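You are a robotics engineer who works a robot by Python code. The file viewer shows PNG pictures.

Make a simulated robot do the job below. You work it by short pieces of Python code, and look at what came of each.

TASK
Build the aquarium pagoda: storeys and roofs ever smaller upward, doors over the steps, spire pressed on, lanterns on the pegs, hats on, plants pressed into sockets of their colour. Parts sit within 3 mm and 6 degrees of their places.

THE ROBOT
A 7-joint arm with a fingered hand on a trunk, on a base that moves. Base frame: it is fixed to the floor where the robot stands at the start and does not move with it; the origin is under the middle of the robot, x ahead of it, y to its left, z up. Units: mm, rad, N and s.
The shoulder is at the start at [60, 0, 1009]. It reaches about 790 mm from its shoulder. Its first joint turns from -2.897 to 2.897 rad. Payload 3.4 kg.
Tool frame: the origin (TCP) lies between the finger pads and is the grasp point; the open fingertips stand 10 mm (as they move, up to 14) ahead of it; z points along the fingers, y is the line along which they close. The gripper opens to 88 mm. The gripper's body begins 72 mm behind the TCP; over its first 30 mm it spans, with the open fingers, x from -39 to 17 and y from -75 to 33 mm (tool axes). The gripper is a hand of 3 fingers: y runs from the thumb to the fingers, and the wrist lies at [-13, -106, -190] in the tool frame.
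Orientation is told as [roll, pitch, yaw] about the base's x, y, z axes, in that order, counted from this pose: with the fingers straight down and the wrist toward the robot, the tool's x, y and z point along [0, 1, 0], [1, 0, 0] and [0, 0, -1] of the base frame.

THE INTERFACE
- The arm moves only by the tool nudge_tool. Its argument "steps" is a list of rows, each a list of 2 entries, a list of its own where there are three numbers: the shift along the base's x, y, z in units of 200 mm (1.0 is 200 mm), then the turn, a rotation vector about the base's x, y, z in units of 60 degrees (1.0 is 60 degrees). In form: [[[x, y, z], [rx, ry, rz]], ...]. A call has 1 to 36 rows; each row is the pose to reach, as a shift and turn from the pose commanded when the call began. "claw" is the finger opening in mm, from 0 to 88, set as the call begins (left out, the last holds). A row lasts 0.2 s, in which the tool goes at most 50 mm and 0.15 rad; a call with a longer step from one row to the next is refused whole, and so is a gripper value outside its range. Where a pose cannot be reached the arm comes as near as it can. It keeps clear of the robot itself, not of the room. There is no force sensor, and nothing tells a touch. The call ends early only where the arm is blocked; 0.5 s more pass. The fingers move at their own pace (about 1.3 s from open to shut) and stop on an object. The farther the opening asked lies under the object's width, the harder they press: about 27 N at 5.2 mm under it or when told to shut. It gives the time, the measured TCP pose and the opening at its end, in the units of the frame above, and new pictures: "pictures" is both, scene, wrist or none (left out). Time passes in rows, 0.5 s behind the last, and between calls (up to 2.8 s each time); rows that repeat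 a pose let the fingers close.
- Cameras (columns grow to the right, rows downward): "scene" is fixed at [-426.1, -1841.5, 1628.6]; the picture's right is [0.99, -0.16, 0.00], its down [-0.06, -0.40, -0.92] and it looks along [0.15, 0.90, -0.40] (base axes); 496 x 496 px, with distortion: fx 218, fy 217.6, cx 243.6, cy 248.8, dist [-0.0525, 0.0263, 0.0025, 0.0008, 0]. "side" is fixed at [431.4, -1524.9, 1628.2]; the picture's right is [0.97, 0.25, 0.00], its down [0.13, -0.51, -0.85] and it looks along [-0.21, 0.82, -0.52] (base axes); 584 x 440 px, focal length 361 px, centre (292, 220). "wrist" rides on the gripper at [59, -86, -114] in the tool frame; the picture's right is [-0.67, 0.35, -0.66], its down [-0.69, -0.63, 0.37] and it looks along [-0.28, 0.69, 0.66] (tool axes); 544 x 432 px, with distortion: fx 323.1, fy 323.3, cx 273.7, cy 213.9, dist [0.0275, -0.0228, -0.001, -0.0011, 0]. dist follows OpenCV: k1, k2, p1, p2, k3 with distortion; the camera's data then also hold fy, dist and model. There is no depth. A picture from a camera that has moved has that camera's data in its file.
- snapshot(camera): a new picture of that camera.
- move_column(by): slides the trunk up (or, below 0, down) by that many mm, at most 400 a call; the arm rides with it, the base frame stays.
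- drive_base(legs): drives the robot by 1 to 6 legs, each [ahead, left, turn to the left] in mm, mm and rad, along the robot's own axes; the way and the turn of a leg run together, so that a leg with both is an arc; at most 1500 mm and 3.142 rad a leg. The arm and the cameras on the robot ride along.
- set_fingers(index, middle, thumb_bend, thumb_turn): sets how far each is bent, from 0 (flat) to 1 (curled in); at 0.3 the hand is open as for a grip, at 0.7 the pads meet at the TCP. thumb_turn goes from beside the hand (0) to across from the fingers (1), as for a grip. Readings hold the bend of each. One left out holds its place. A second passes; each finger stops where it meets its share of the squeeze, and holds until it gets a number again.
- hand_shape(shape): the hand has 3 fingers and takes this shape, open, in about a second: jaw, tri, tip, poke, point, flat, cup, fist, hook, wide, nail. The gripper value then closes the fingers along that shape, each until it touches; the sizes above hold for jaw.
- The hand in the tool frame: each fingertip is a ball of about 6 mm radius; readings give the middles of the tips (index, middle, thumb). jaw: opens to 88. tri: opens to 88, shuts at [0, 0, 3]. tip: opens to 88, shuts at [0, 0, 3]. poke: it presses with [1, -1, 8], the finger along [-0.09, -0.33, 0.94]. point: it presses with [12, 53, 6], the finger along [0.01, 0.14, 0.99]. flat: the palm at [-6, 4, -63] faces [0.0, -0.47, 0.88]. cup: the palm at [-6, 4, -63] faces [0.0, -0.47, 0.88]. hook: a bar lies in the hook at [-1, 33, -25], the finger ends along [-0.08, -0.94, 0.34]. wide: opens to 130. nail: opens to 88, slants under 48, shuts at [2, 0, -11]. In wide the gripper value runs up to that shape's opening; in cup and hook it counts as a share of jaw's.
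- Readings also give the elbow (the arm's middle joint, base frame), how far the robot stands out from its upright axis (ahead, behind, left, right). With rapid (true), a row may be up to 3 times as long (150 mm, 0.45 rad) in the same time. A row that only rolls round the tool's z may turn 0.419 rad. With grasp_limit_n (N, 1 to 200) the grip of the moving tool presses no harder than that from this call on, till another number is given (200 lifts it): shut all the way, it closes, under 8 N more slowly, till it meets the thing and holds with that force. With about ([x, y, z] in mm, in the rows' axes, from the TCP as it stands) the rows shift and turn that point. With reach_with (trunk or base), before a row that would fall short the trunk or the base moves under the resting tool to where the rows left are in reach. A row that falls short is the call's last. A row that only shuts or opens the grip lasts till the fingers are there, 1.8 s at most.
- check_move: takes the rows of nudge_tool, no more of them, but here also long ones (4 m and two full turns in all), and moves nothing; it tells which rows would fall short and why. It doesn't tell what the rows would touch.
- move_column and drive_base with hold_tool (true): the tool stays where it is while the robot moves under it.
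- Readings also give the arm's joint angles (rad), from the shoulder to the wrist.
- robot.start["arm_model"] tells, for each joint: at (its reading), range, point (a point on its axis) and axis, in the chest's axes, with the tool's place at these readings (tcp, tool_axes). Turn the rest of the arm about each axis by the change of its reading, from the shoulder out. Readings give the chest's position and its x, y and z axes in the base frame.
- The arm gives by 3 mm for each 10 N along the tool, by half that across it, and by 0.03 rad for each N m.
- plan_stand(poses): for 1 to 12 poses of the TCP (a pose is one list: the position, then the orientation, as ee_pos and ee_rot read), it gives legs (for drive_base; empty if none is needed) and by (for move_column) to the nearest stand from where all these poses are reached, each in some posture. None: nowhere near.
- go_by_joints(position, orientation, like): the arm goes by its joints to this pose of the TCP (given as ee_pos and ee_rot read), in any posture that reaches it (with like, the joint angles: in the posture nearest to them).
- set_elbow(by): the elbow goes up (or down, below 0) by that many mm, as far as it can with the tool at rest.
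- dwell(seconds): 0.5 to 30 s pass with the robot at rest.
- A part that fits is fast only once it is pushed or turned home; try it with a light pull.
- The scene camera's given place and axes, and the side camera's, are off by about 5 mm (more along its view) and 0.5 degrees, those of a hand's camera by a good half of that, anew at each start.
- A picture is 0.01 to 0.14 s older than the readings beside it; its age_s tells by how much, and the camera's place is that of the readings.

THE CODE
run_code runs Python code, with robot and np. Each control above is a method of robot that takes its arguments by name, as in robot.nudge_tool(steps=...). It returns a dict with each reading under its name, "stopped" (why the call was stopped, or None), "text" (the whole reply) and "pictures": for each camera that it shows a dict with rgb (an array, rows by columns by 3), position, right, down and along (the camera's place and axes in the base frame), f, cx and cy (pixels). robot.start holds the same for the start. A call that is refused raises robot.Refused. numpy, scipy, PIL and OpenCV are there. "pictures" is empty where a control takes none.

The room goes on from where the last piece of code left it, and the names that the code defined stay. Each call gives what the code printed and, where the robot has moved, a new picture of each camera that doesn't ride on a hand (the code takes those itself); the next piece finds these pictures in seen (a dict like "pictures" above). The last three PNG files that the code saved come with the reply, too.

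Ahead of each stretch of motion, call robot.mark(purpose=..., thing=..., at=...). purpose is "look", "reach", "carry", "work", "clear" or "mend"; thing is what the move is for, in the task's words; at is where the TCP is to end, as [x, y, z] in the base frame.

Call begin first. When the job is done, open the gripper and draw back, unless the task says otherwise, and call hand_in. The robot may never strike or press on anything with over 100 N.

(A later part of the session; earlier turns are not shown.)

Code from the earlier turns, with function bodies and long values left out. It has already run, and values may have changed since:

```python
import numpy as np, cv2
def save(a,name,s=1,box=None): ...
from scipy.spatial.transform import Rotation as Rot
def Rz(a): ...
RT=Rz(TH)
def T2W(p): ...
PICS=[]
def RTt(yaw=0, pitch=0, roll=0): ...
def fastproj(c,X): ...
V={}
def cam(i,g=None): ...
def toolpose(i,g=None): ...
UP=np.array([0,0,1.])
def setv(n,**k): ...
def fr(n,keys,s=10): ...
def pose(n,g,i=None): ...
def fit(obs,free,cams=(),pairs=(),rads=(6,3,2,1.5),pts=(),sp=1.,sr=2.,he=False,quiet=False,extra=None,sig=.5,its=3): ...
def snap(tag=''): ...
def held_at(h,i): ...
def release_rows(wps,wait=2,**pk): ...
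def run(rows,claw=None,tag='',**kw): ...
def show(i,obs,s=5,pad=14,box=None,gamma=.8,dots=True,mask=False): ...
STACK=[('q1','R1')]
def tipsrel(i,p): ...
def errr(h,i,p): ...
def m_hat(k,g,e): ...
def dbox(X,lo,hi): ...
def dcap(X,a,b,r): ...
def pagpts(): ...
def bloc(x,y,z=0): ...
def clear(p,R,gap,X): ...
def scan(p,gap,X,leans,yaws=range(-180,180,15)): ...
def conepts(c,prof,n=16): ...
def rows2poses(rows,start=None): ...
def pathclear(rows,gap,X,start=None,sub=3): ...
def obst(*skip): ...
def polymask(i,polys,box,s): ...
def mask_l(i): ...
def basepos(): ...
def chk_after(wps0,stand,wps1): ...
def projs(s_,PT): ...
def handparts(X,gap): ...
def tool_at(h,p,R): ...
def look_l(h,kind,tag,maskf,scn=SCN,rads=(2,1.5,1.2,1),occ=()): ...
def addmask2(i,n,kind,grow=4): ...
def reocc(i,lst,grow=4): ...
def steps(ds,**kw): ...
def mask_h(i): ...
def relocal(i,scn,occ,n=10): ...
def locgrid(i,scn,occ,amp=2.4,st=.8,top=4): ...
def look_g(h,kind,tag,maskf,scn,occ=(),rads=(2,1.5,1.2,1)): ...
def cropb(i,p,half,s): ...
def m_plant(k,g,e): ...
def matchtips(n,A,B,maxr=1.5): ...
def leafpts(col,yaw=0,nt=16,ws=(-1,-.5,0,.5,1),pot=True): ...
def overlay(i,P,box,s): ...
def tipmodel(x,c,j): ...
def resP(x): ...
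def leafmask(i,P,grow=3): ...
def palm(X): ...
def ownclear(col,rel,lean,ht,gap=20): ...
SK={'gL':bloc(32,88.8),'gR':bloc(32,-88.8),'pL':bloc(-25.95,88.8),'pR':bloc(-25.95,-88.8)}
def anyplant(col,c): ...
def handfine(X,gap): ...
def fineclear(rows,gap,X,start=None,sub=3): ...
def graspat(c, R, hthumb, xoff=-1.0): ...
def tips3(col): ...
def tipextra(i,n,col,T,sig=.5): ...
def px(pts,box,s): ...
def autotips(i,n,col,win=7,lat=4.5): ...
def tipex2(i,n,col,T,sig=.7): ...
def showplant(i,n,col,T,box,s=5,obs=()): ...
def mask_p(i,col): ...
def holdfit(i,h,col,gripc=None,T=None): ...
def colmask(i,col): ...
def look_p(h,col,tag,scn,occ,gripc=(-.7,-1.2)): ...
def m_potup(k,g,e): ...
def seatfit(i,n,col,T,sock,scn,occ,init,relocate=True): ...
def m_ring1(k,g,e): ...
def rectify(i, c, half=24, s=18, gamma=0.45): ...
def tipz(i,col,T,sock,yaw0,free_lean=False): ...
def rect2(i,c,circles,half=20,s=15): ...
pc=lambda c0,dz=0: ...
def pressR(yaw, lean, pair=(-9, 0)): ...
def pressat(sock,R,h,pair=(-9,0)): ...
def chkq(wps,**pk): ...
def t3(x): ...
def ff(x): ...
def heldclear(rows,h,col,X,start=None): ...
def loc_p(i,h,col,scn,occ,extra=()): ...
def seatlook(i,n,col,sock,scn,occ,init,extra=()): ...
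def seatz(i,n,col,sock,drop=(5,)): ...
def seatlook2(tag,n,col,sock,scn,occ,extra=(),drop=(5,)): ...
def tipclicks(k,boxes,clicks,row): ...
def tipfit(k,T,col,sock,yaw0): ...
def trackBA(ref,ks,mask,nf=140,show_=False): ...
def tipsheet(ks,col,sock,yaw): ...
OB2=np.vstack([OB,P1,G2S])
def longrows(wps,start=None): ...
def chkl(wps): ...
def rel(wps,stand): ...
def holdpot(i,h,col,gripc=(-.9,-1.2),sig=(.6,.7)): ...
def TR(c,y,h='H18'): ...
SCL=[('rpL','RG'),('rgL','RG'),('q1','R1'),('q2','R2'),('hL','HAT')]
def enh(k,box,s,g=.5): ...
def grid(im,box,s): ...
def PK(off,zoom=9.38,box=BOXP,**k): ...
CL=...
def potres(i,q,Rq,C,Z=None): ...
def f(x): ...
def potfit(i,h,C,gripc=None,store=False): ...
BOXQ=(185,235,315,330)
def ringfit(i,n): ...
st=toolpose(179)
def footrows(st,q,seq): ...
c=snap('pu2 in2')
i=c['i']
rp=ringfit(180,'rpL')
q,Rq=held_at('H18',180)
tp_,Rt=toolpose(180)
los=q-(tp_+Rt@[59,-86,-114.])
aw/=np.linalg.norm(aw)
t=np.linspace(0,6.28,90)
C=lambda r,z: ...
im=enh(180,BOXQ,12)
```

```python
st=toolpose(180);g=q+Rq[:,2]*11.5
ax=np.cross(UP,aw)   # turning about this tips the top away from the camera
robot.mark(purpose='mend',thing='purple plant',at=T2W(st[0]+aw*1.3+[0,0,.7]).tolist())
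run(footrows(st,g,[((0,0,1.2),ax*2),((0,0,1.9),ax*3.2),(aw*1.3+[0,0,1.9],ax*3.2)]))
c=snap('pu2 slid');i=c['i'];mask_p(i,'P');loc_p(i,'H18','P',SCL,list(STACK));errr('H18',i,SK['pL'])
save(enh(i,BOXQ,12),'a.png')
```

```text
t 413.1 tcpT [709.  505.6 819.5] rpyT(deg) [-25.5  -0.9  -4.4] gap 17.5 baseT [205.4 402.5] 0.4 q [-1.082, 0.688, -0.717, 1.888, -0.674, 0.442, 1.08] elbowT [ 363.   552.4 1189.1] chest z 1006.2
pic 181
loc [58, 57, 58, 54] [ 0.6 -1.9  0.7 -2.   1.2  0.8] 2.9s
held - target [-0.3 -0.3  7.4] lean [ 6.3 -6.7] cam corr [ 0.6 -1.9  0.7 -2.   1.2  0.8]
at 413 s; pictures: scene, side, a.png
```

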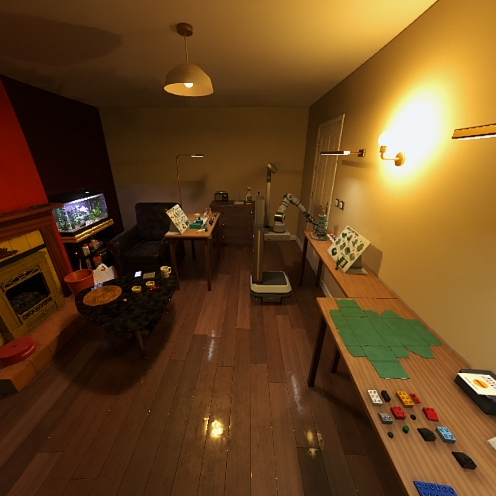

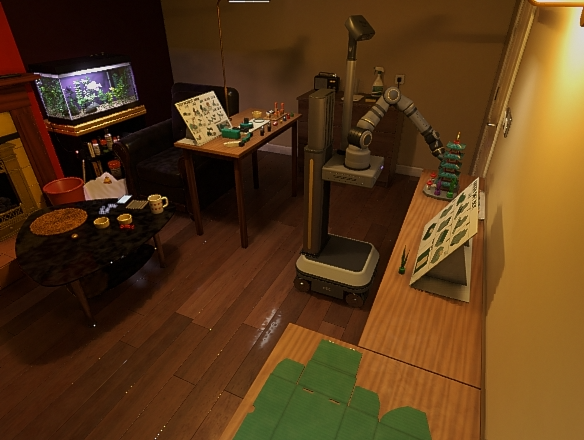

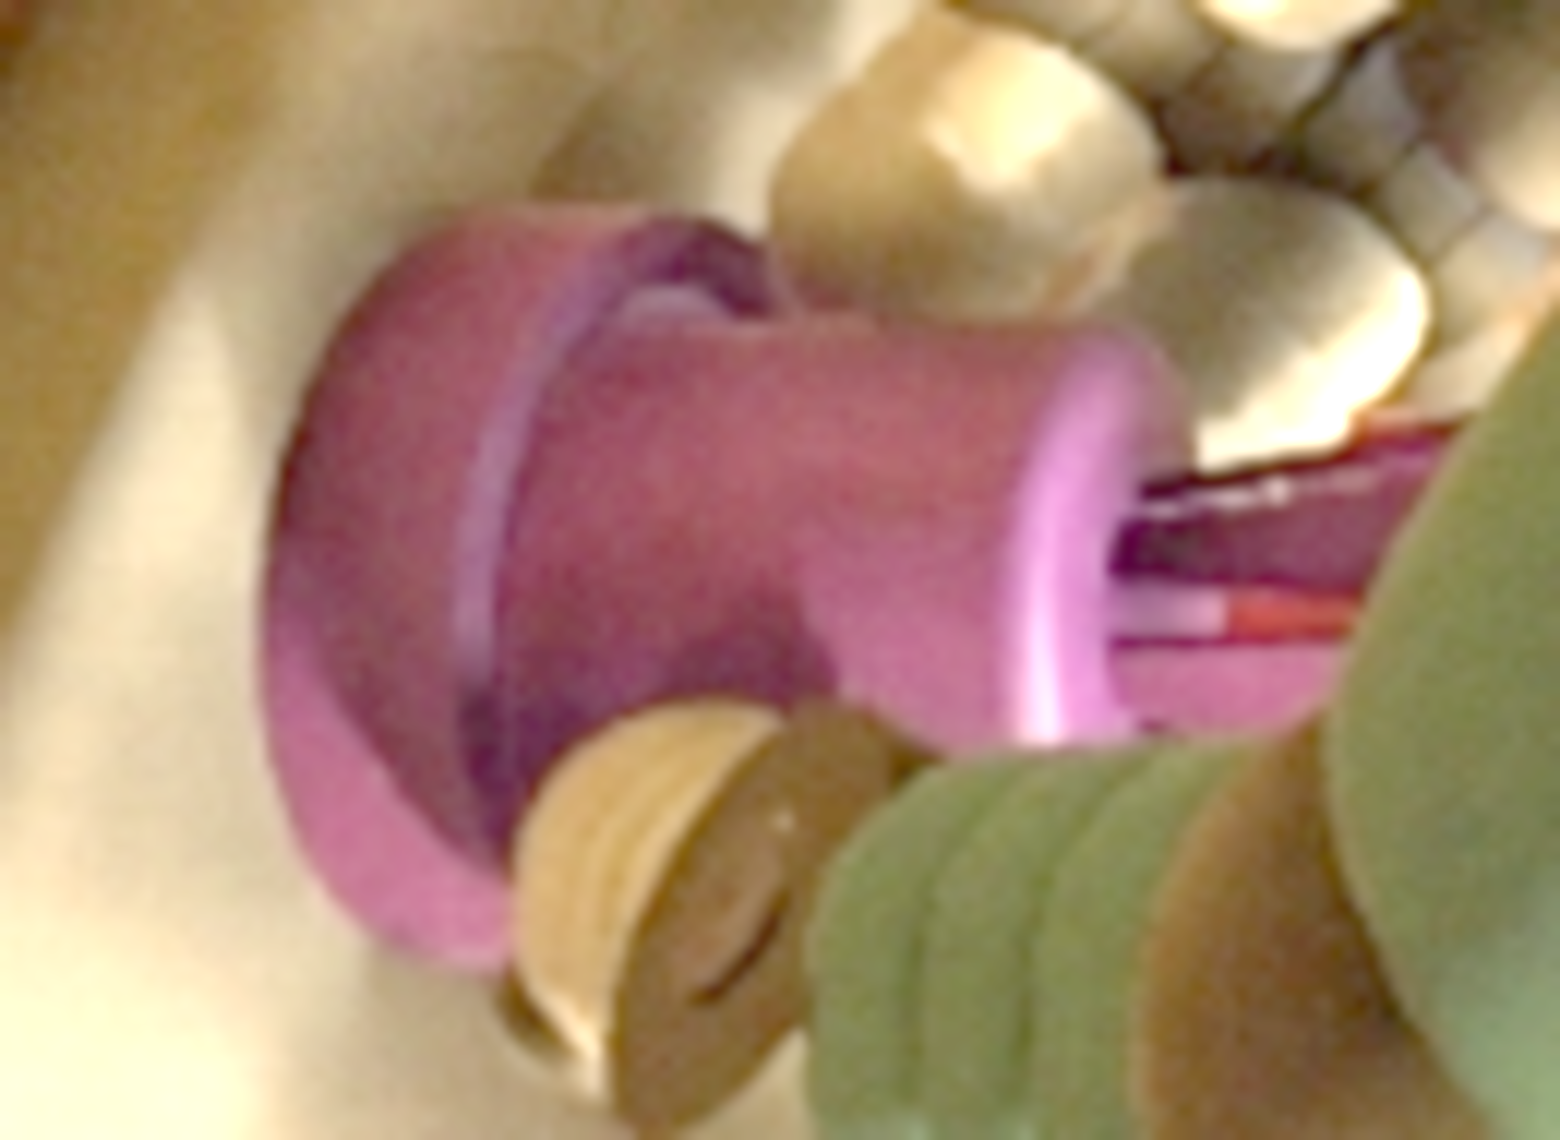

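```python
CL[181]=PK((0,0),12,BOXQ,n=[(1005,660),(1020,470),(1060,375)],f=[(1197,460),(1172,375)],s=[(740,320),(1070,328)])
potfit(181,'H18',CL[181],store=True);errr('H18',181,SK['pL'])
def edges_(i,h,sock):
    q,Rq=held_at(h,i);tp_,Rt=toolpose(i);los=q-(tp_+Rt@[59,-86,-114.]);aw=los*[1,1,0];aw/=np.linalg.norm(aw);lat=np.cross(UP,aw)
    for nm,s_ in(('near',-1),('far',1)):
        e=aw-Rq[:,2]*(aw@Rq[:,2]);e/=np.linalg.norm(e);E=q+s_*10.94*e-sock
        print(nm,'edge: away %.2f lateral %.2f z %.2f'%(E@aw,E@lat,E[2]))
    t=np.linspace(0,6.28,90);C=lambda r,z:sock+np.c_[r*np.cos(t),r*np.sin(t),0*t+z]
    im=enh(i,BOXQ,12)
    for P_,col in((C(11.6,8.44),(0,255,255)),(C(14.72,8.44),(255,255,0)),(C(14.72,0),(255,255,0)),(q+np.c_[10.94*np.cos(t),10.94*np.sin(t),0*t]@Rq.T,(0,255,0))):
        for a in fastproj(cam(i),P_): cv2.circle(im,(int((a[0]-BOXQ[0]+.5)*12),int((a[1]-BOXQ[1]+.5)*12)),3,col,-1)
    save(im,'a.png');return aw,lat
aw,lat=edges_(181,'H18',SK['pL']);print(aw,lat)
```

```text
181 [ -1.3   3.1 -14.2  29.7   5.5] [0.4 0.3 0.5 0.6 0.6] rms 0.18 pos [708.  500.3 806.5] lean [ 4.1 -4.3] ball r [15.4 15.8 15.6] h [10.9 15.8 10.9]
held - target [-0.5 -0.3  6.9] lean [ 4.1 -4.3] cam corr [ 0.6 -1.9  0.7 -2.   1.2  0.8]
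near edge: away -10.91 lateral -0.60 z 7.98
far edge: away 10.86 lateral -0.63 z 5.73
[ 0.6 -0.8 -0. ] [ 0.8  0.6 -0. ]
at 413 s; pictures: a.png
```

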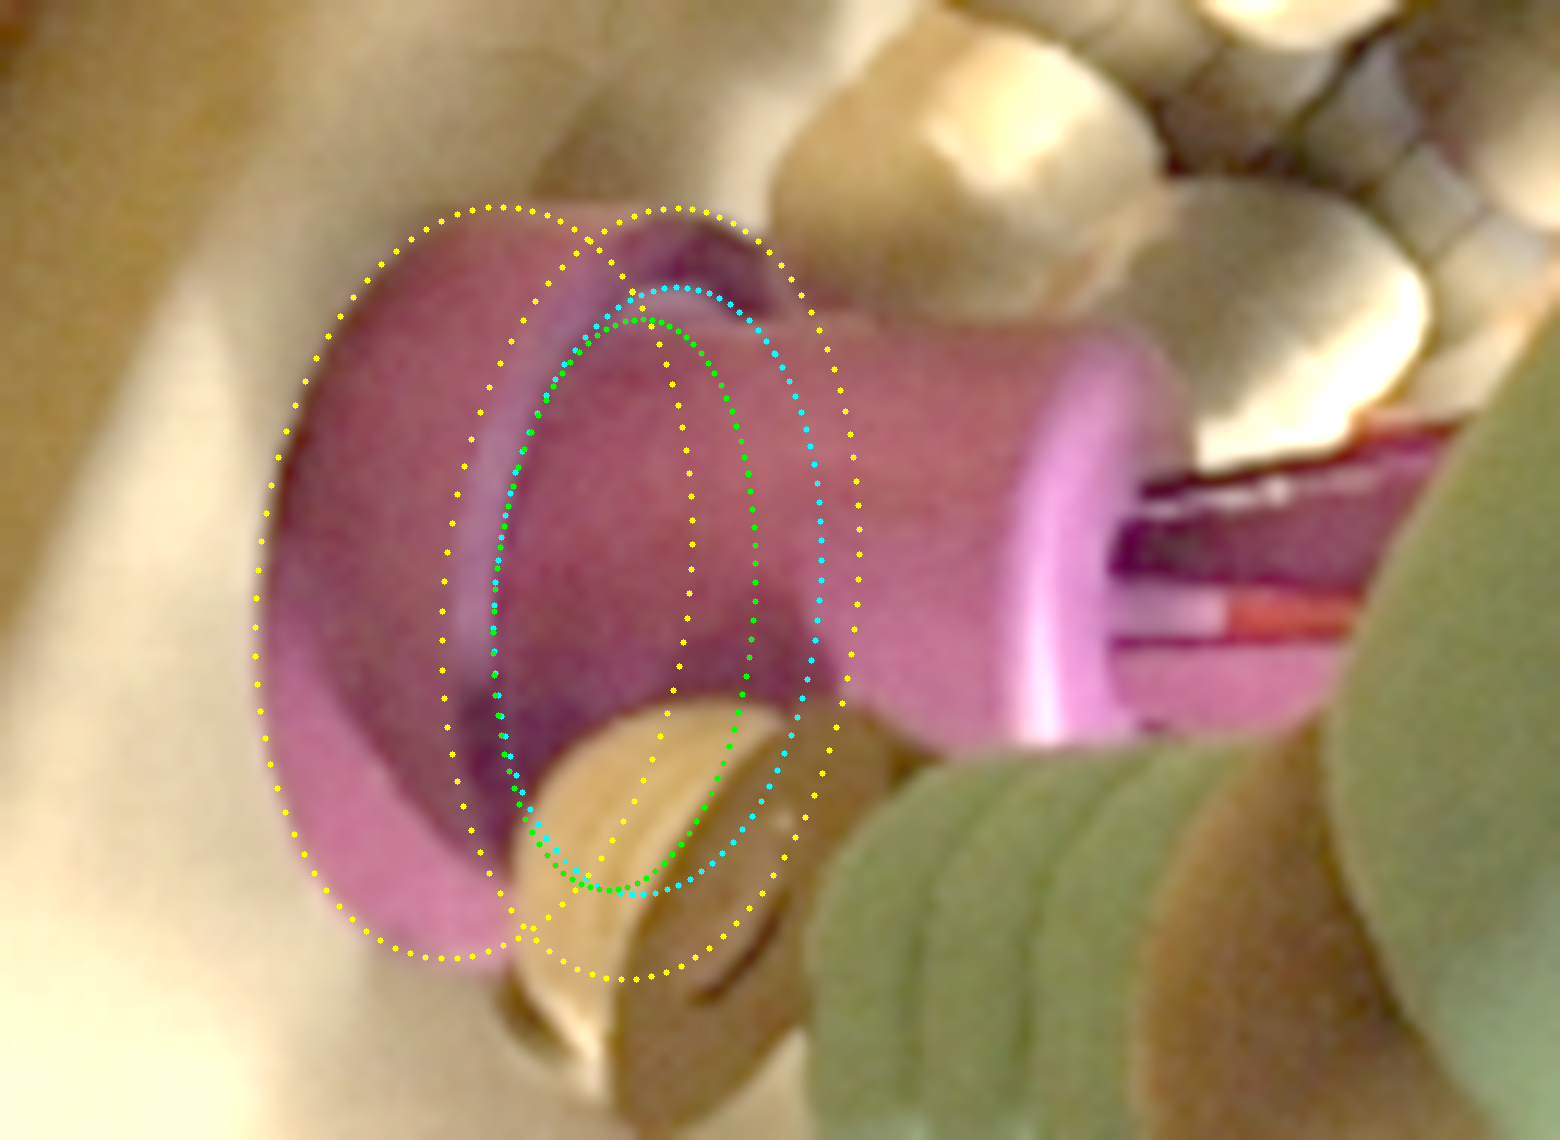

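```python
st=toolpose(181);q,Rq=held_at('H18',181);g=q+Rq[:,2]*11.5;ax=np.cross(UP,aw)
run(footrows(st,g,[(lat*.3+[0,0,.7],ax*0),(aw*.9+lat*.6+[0,0,1.0],-ax*2.5)]))
c=snap('pu2 slid2');i=c['i'];mask_p(i,'P');loc_p(i,'H18','P',SCL,list(STACK));errr('H18',i,SK['pL'])
save(enh(i,BOXQ,12),'a.png')
```

```text
t 413.9 tcpT [710.3 505.4 820.4] rpyT(deg) [-27.2  -2.1  -4.4] gap 17.5 baseT [205.4 402.5] 0.4 q [-1.119, 0.714, -0.749, 1.887, -0.695, 0.447, 1.115] elbowT [ 361.9  560.7 1190.3] chest z 1006.3
pic 182
loc [61, 59, 60, 62] [ 0.3 -1.4  0.9 -1.9  1.3  0.1] 3.1s
held - target [ 0.9 -1.6  7.9] lean [ 3.  -2.7] cam corr [ 0.3 -1.4  0.9 -1.9  1.3  0.1]
at 414 s; pictures: scene, side, a.png
```

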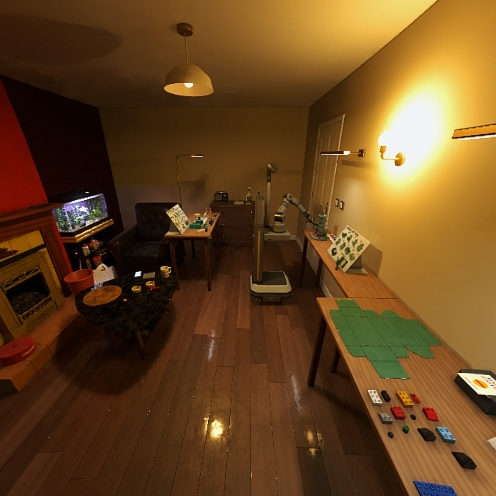

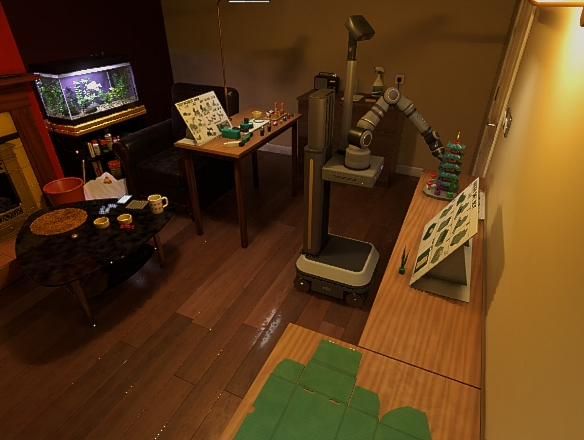

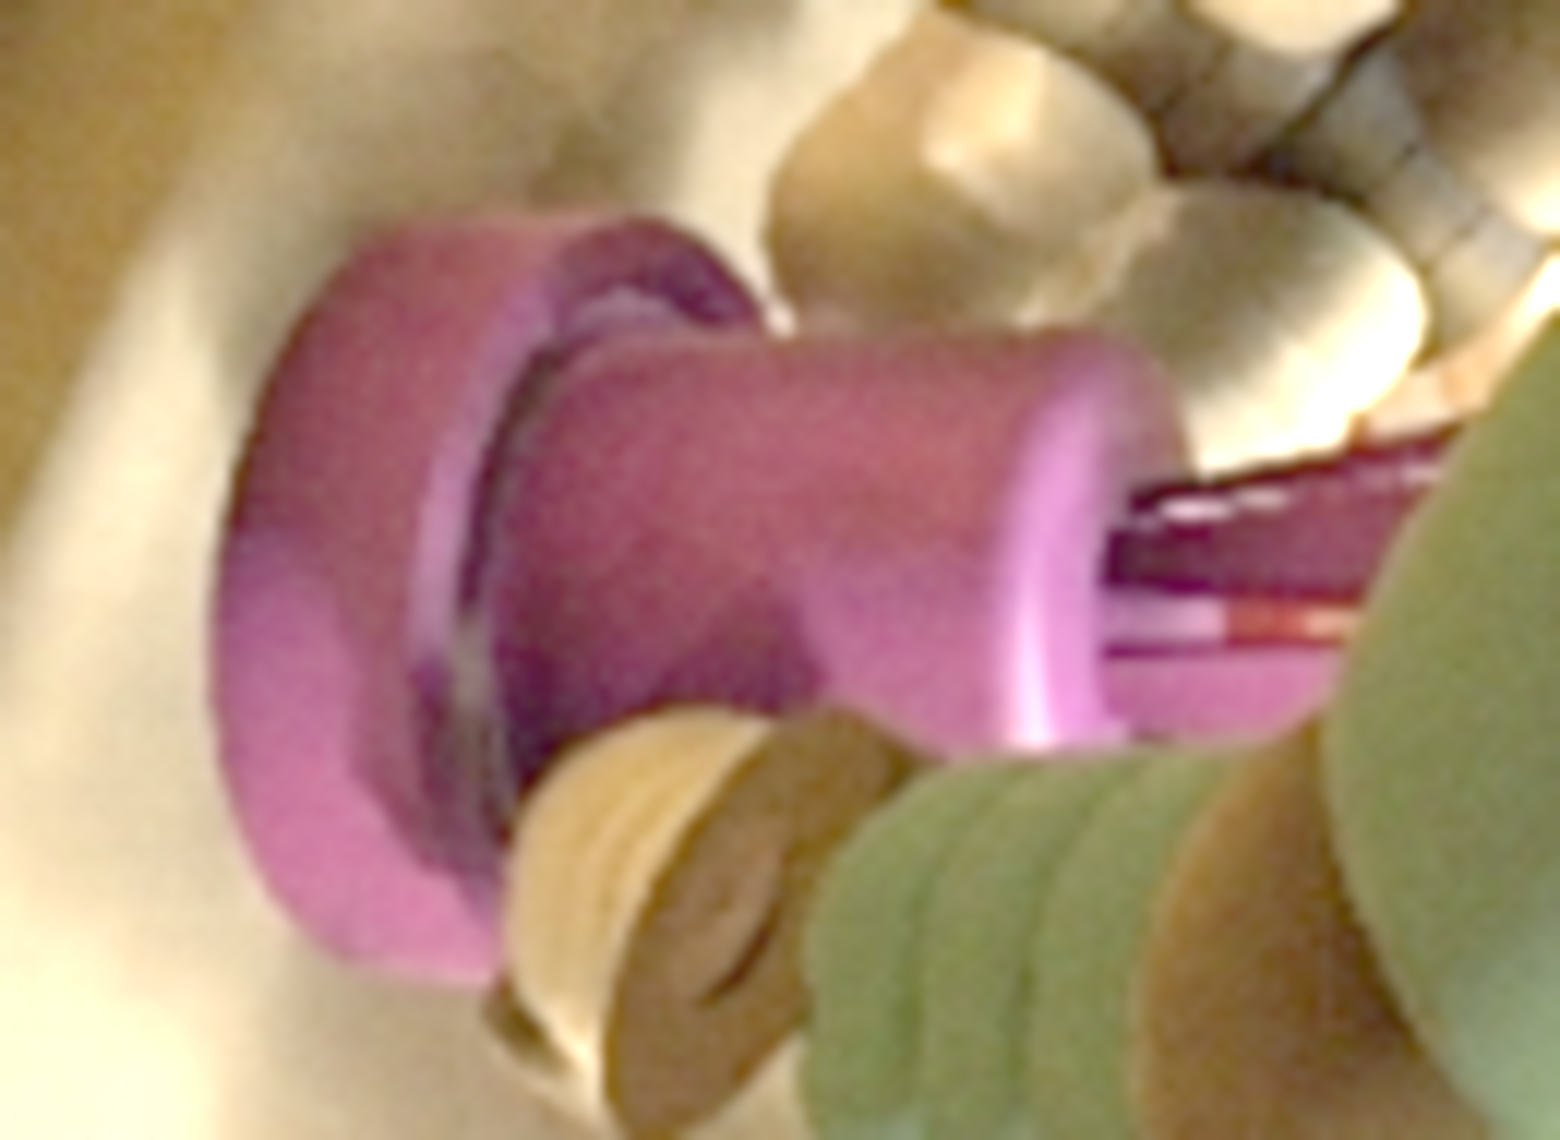

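```python
CL[182]=PK((0,0),12,BOXQ,b=[(489,640),(498,520),(535,410),(580,352),(505,780)],n=[(997,660),(1008,480),(1048,380)],f=[(1195,470),(1170,385)],s=[(700,336),(1060,331)])
potfit(182,'H18',CL[182],store=True);errr('H18',182,SK['pL']);aw,lat=edges_(182,'H18',SK['pL'])
```

```text
182 [ -1.8   2.7 -14.3  27.9   6.2] [0.3 0.2 0.4 0.5 0.6] rms 0.21 pos [708.9 498.8 807.6] lean [ 3.8 -1. ] ball r [15.7 15.  15.6] h [11.2 16.3  9.7]
held - target [ 0.3 -1.9  8. ] lean [ 3.8 -1. ] cam corr [ 0.3 -1.4  0.9 -1.9  1.3  0.1]
near edge: away -9.16 lateral -0.78 z 8.54
far edge: away 12.69 lateral -0.83 z 7.39
at 414 s; pictures: a.png
```

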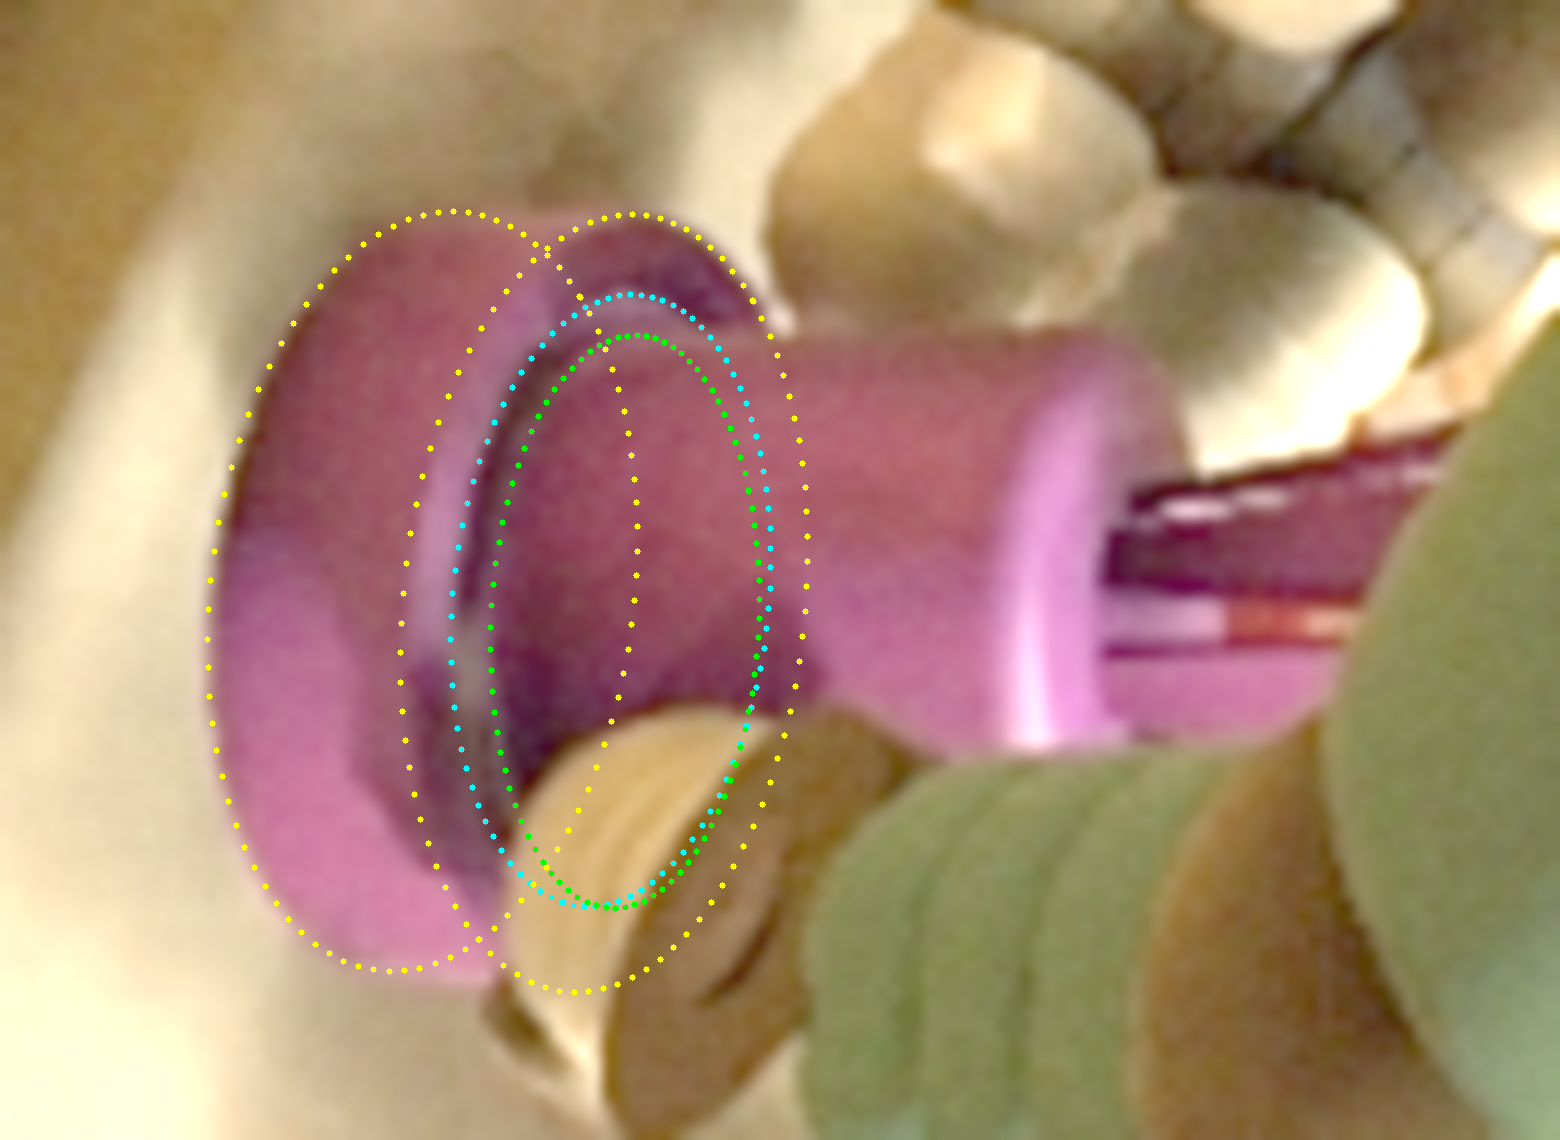

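```python
st=toolpose(182);q,Rq=held_at('H18',182);w=np.degrees(np.cross(Rq[:,2],UP))*.8;d=-aw*.45+lat*.8;print(w,d)
robot.mark(purpose='carry',thing='purple plant',at=T2W(st[0]-[0,0,4]).tolist())
run(footrows(st,q,[(d,w*.6),(d+[0,0,-1.2],w),(d+[0,0,-2.6],w),(d+[0,0,-4],w)]))
c=snap('pu2 in3');i=c['i'];mask_p(i,'P');loc_p(i,'H18','P',SCL,list(STACK));errr('H18',i,SK['pL'])
edges_(i,'H18',SK['pL'])
```

```text
[-0.8 -3.1  0. ] [0.4 0.8 0. ]
t 415.2 tcpT [710.3 505.2 817.6] rpyT(deg) [-27.9  -5.3  -4.3] gap 17.5 baseT [205.4 402.5] 0.4 q [-1.208, 0.775, -0.824, 1.913, -0.735, 0.407, 1.232] elbowT [ 352.1  578.4 1175.4] chest z 1006.3
pic 183
loc [45, 44, 57, 40] [-0.8 -1.1  0.4 -3.6  1.5 -0.3] 3.2s
held - target [ 1.3 -0.7  4.4] lean [0.6 0. ] cam corr [-0.8 -1.1  0.4 -3.6  1.5 -0.3]
near edge: away -9.61 lateral 0.63 z 4.50
far edge: away 12.27 lateral 0.62 z 4.37
at 415 s; pictures: scene, side, a.png
```

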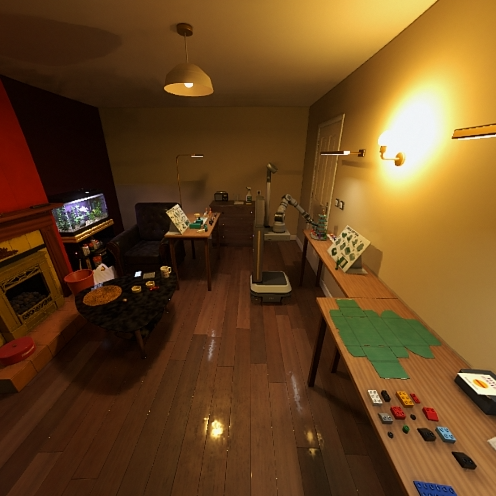

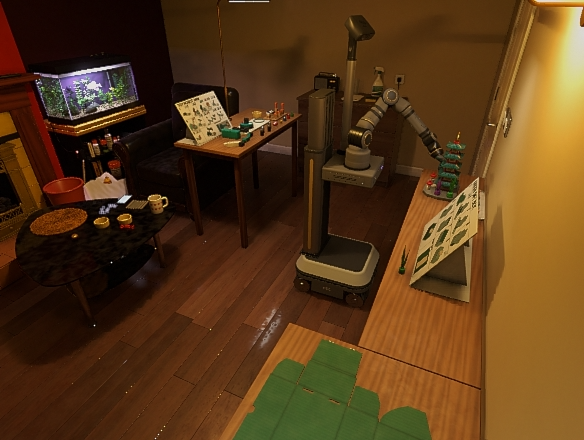

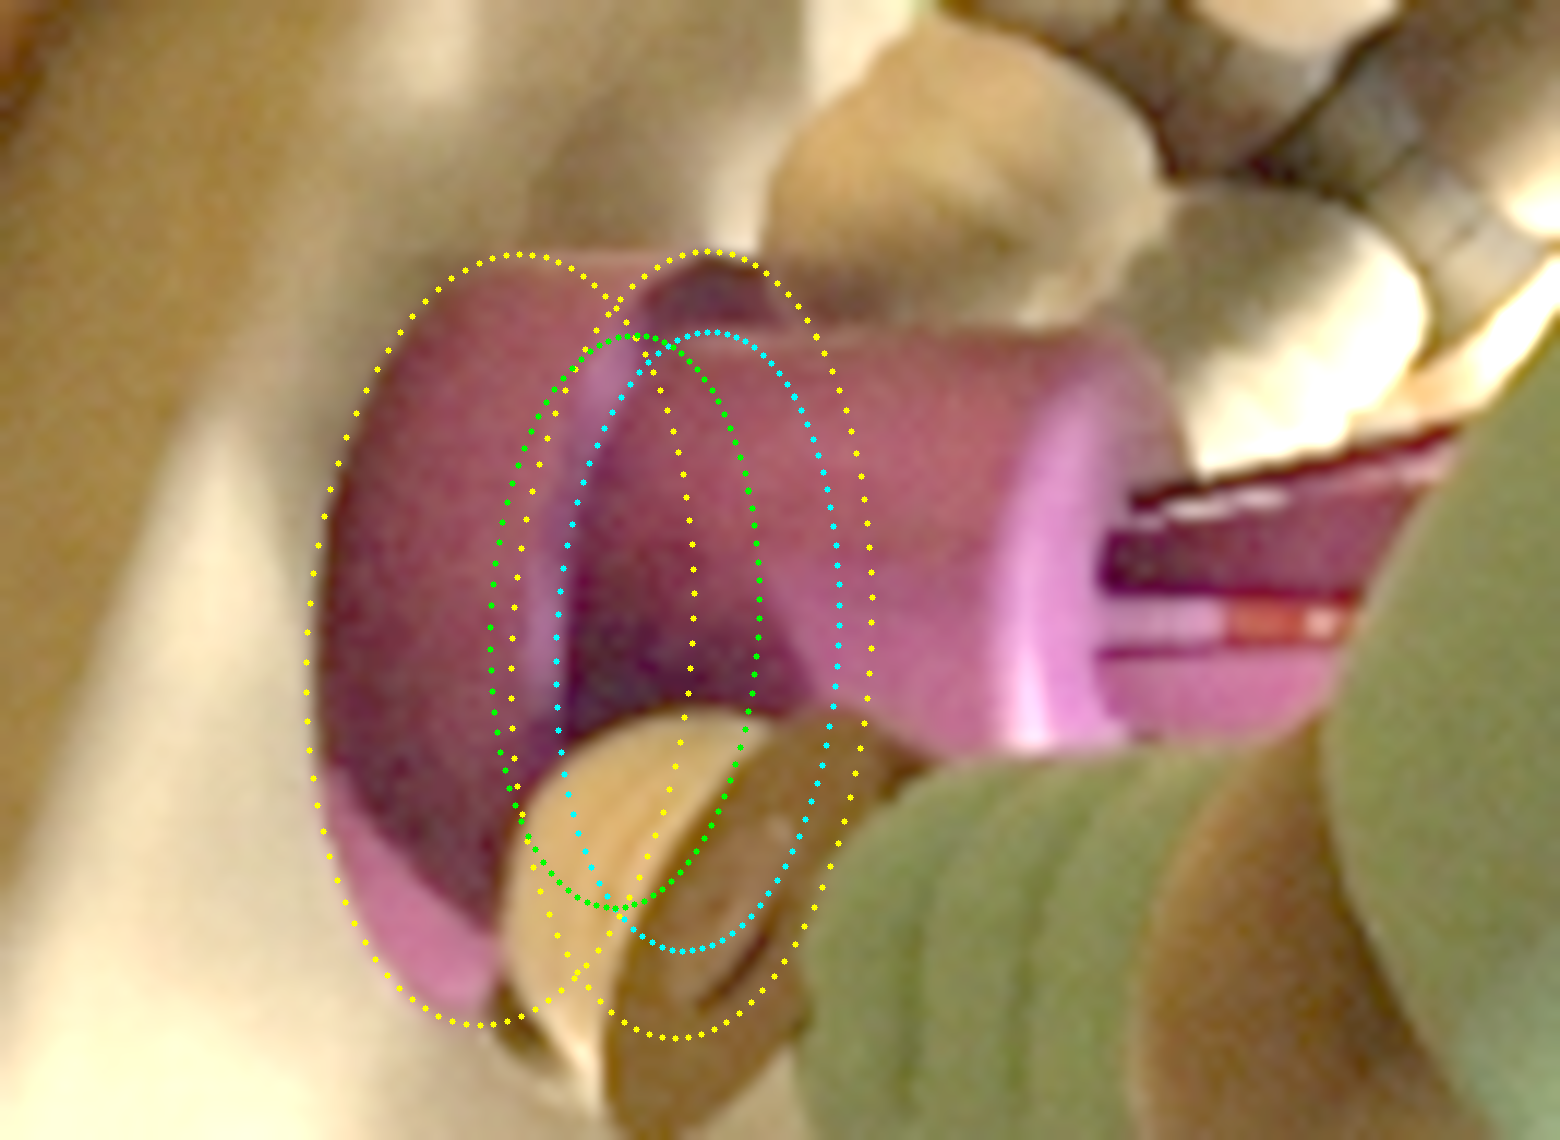

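```python
st=toolpose(183);yw=np.degrees(np.arctan2(*held_at('H18',183)[1][1::-1,0]));print('leaf yaw',yw)
SKL=SK['pL']+aw*.5
PS=SKL+[0,0,2]+leafpts('P',yw,nt=40,pot=False);PS=PS[PS[:,2]>799.6+27]
for ln in(-10,-14,-18,-22):
    Rr=RTt(-5,0,ln);pp=graspat(SKL,Rr,24.6+2,xoff=-1);D=handfine((PS-pp)@Rr,18)
    print(ln,clear(pp,Rr,29,OB2),{k:round(v.min(),1) for k,v in D.items() if v.min()<15},((pp-SKL+np.array([[4.9,14,3.2],[-8.9,14,3.1],[0,-16,2.6]])@Rr.T)@Rz(np.radians(-5)))[:,2].round(1))
Rr=RTt(-5,0,-14);pp=graspat(SKL,Rr,24.6+2,xoff=-1)
rows=release_rows([((st[0]+pp)/2+[0,0,2],RTt(-4.5,-3.5,-24)),(pp,Rr)],wait=2,start=st,n=4)
fineclear(rows,29,PS,start=st);pathclear(rows,29,OB2,start=st)
```

```text
leaf yaw -26.398261794849102
-10 (np.float64(18.176720046973728), 'body') {'idx': np.float64(4.8), 'mid': np.float64(4.6), 'thb': np.float64(2.5), 'palm': np.float64(8.1)} [25.3 27.8 26.7]
-14 (np.float64(21.676368452598705), 'mid') {'idx': np.float64(4.8), 'mid': np.float64(4.3), 'thb': np.float64(2.5), 'palm': np.float64(9.1)} [24.9 28.4 26.7]
-18 (np.float64(22.57258250722611), 'mid') {'idx': np.float64(4.8), 'mid': np.float64(3.8), 'thb': np.float64(2.5), 'palm': np.float64(10.3)} [24.6 29.  26.7]
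-22 (np.float64(22.68839500669092), 'mid') {'idx': np.float64(4.8), 'mid': np.float64(3.4), 'thb': np.float64(2.5), 'palm': np.float64(11.7)} [24.3 29.6 26.7]
fine clearance 4p 4p 5p 8t 8t 8t
clearance 26t 26t 24t 23t 22m 22m
at 415 s; pictures: none, as the robot has not moved
```

```python
Rr=RTt(-5,0,-13);pp=graspat(SKL,Rr,24.4+2,xoff=-1)
rows=release_rows([((st[0]+pp)/2+[0,0,2],RTt(-4.5,-3.5,-24)),(pp,Rr)],wait=2,start=st,n=4)
robot.mark(purpose='work',thing='purple plant',at=T2W(pp-[0,0,1.5]).tolist())
run(rows,claw=29,grasp_limit_n=12)
c=snap('pu2 shoulder');i=c['i']
setv('p2s',x=SK['pL'][0],y=SK['pL'][1],z=SK['pL'][2]+2,rx=0,ry=0,yaw=yw)
def seatloc(i,n,col,scn,occ,extra=()):
    mask_p(i,col);q,Rq=pose(n,V);m0=PICS[i]['mask'].copy();PICS[i]['mask']=PICS[i]['handmask'].copy()
    leafmask(i,q+leafpts(col,0,nt=60,ws=np.linspace(-1,1,7),pot=False)@Rq.T,5)
    for e in extra: leafmask(i,e,5)
    locgrid(i,scn,[(n,'PU')]+list(occ))
seatloc(i,'p2s','P',SCL,list(STACK));tipsrel(i,SK['pL'])
def seatview(i,sock,z,box=BOXQ,s=12):
    t=np.linspace(0,6.28,70);C=lambda r,z:sock+np.c_[r*np.cos(t),r*np.sin(t),0*t+z];im=enh(i,box,s)
    for P_,col in((C(11.6,8.44),(0,255,255)),(C(14.72,0),(255,255,0)),(C(10.94,z+20.2),(0,255,0))):
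        for a in fastproj(cam(i),P_): cv2.circle(im,(int((a[0]-box[0]+.5)*s),int((a[1]-box[1]+.5)*s)),2,col,-1)
    return im
save(seatview(i,SK['pL'],2),'a.png');save(show(i,SCL,s=2,box=(0,0,544,432)),'b.png')
```

```text
t 417.8 tcpT [708.5 504.  828. ] rpyT(deg) [-12.8  -0.1  -5. ] gap 28.5 baseT [205.4 402.5] 0.4 q [-0.953, 0.539, -0.653, 1.977, -0.618, 0.288, 1.03] elbowT [ 366.9  515.  1214.8] chest z 1006.3
pic 184
loc [61, 61, 61, 59] [-0.2 -0.8 -0.2 -2.2 -1.1 -0.7] 2.8s
tips rel. to the part (ahead,left,up) [[18.3, 6.1, 24.7], [20.3, -7.9, 26.0], [-22.9, 0.7, 24.8]] tcp [-0.7  1.9 28.2]
box (0, 0, 544, 432) s 2
at 418 s; pictures: scene, side, a.png, b.png
```

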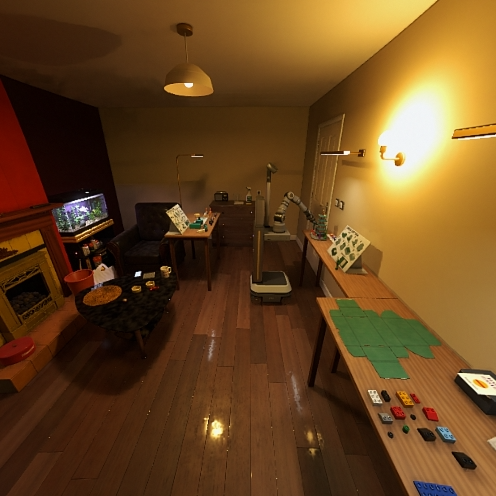

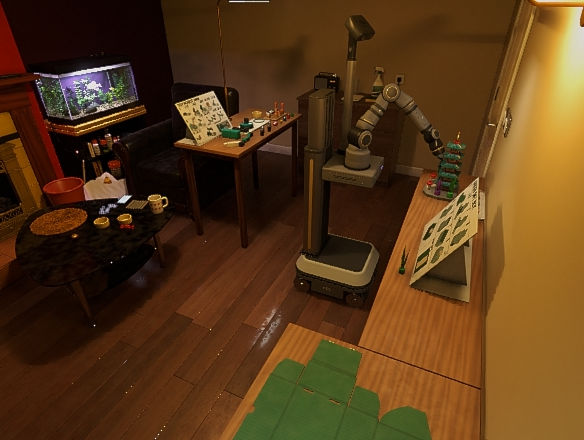

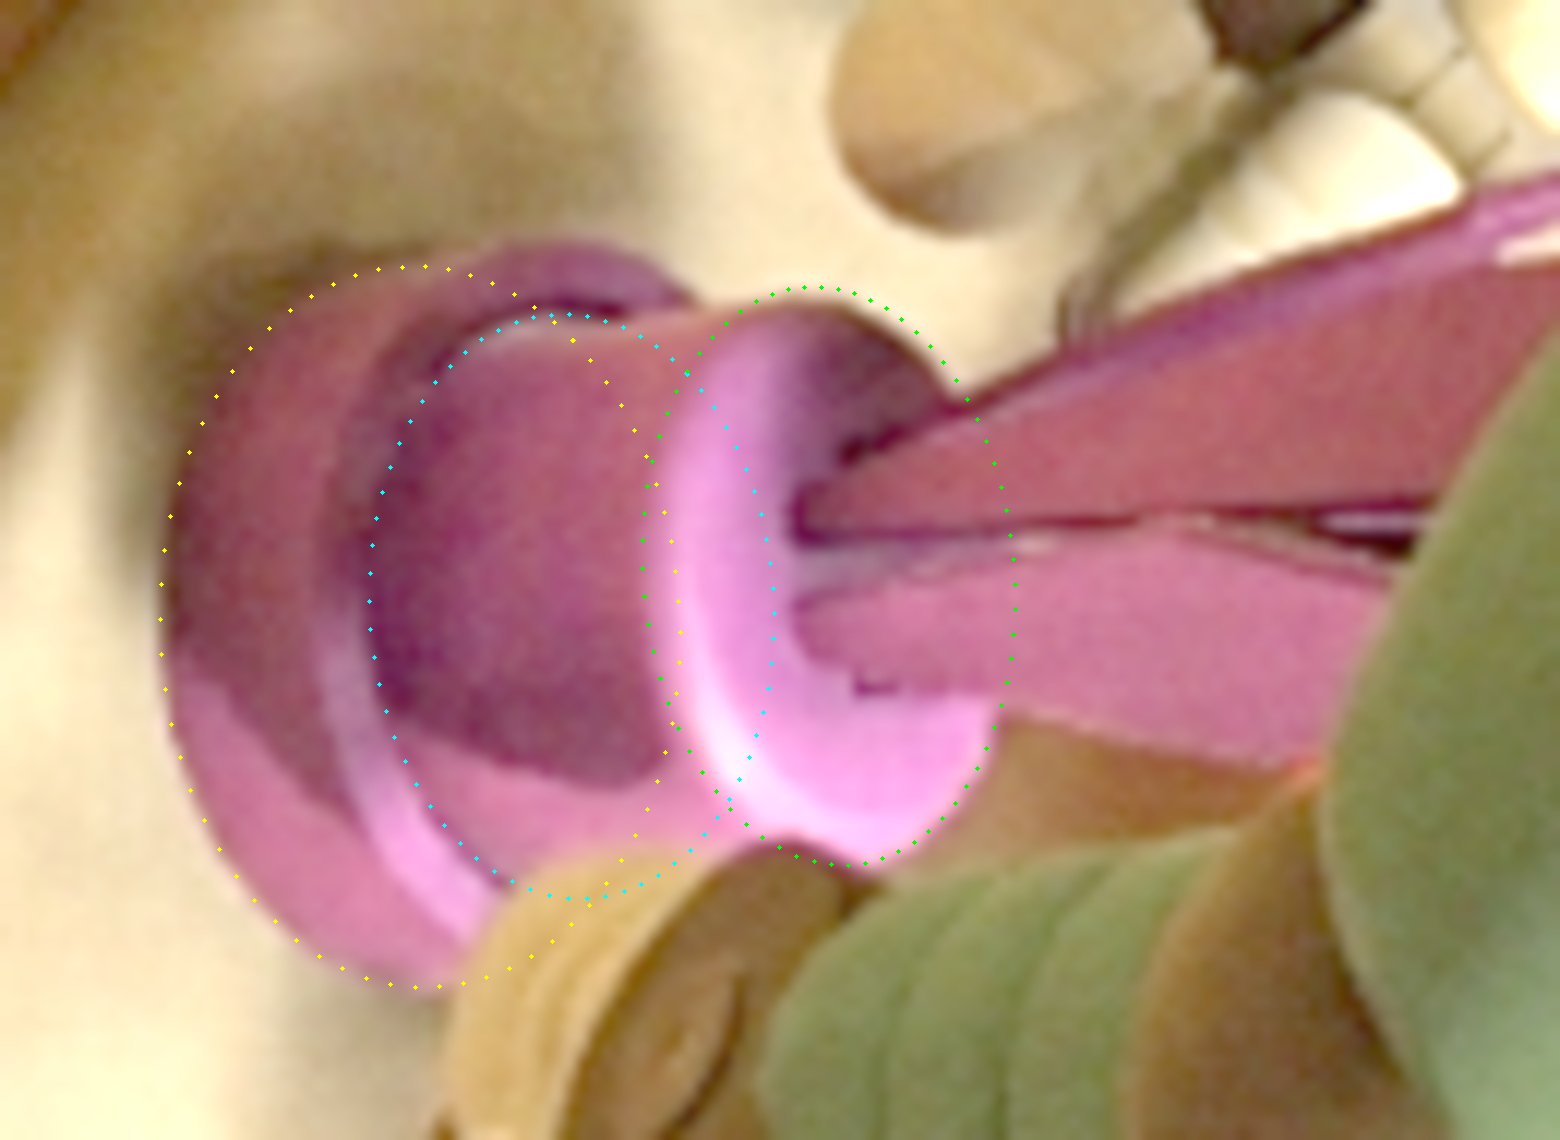

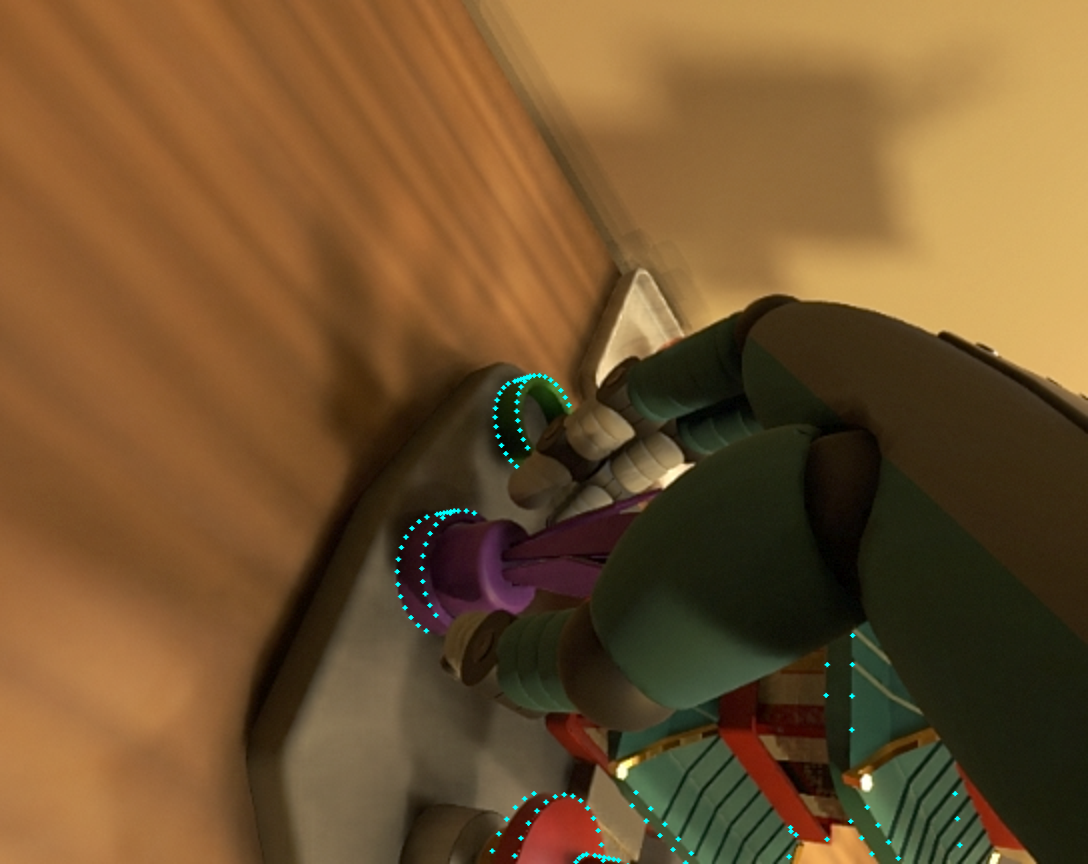

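```python
Y=Rz(np.radians(-5));d0=Y@np.array([.8,0,1.2])
seq=[d0]*3+[d0+Y@np.array([0,-max(0,z-1.4)*.11,-z]) for z in(2,4,6,8,9.5,9.5)]
steps(seq,claw=10,grasp_limit_n=12)
c=snap('pu2 pressed');i=c['i'];seatloc(i,'p2s','P',SCL,list(STACK));tipsrel(i,SK['pL'])
save(np.hstack([seatview(k,SK['pL'],2,box=(190,240,300,325),s=8.5) for k in(184,i)]),'a.png')
```

```text
t 419.9 tcpT [709.3 502.2 826.3] rpyT(deg) [-12.5  -0.3  -4.9] gap 11.8 baseT [205.4 402.5] 0.4 q [-0.942, 0.548, -0.648, 1.97, -0.614, 0.278, 1.03] elbowT [ 368.1  518.2 1213.8] chest z 1006.8
[[5.1, 10.6, 2.3], [-9.8, 11.1, 2.6], [-1.5, -10.6, 2.1]]
pic 185
loc [73, 73, 71, 73] [-0.4 -1.3  0.1 -2.9 -0.5 -0. ] 3.3s
tips rel. to the part (ahead,left,up) [[11.5, 6.6, 24.3], [12.0, -8.0, 27.3], [-9.7, 0.2, 25.8]] tcp [ 0.9  2.1 27.6]
at 420 s; pictures: scene, side, a.png
```

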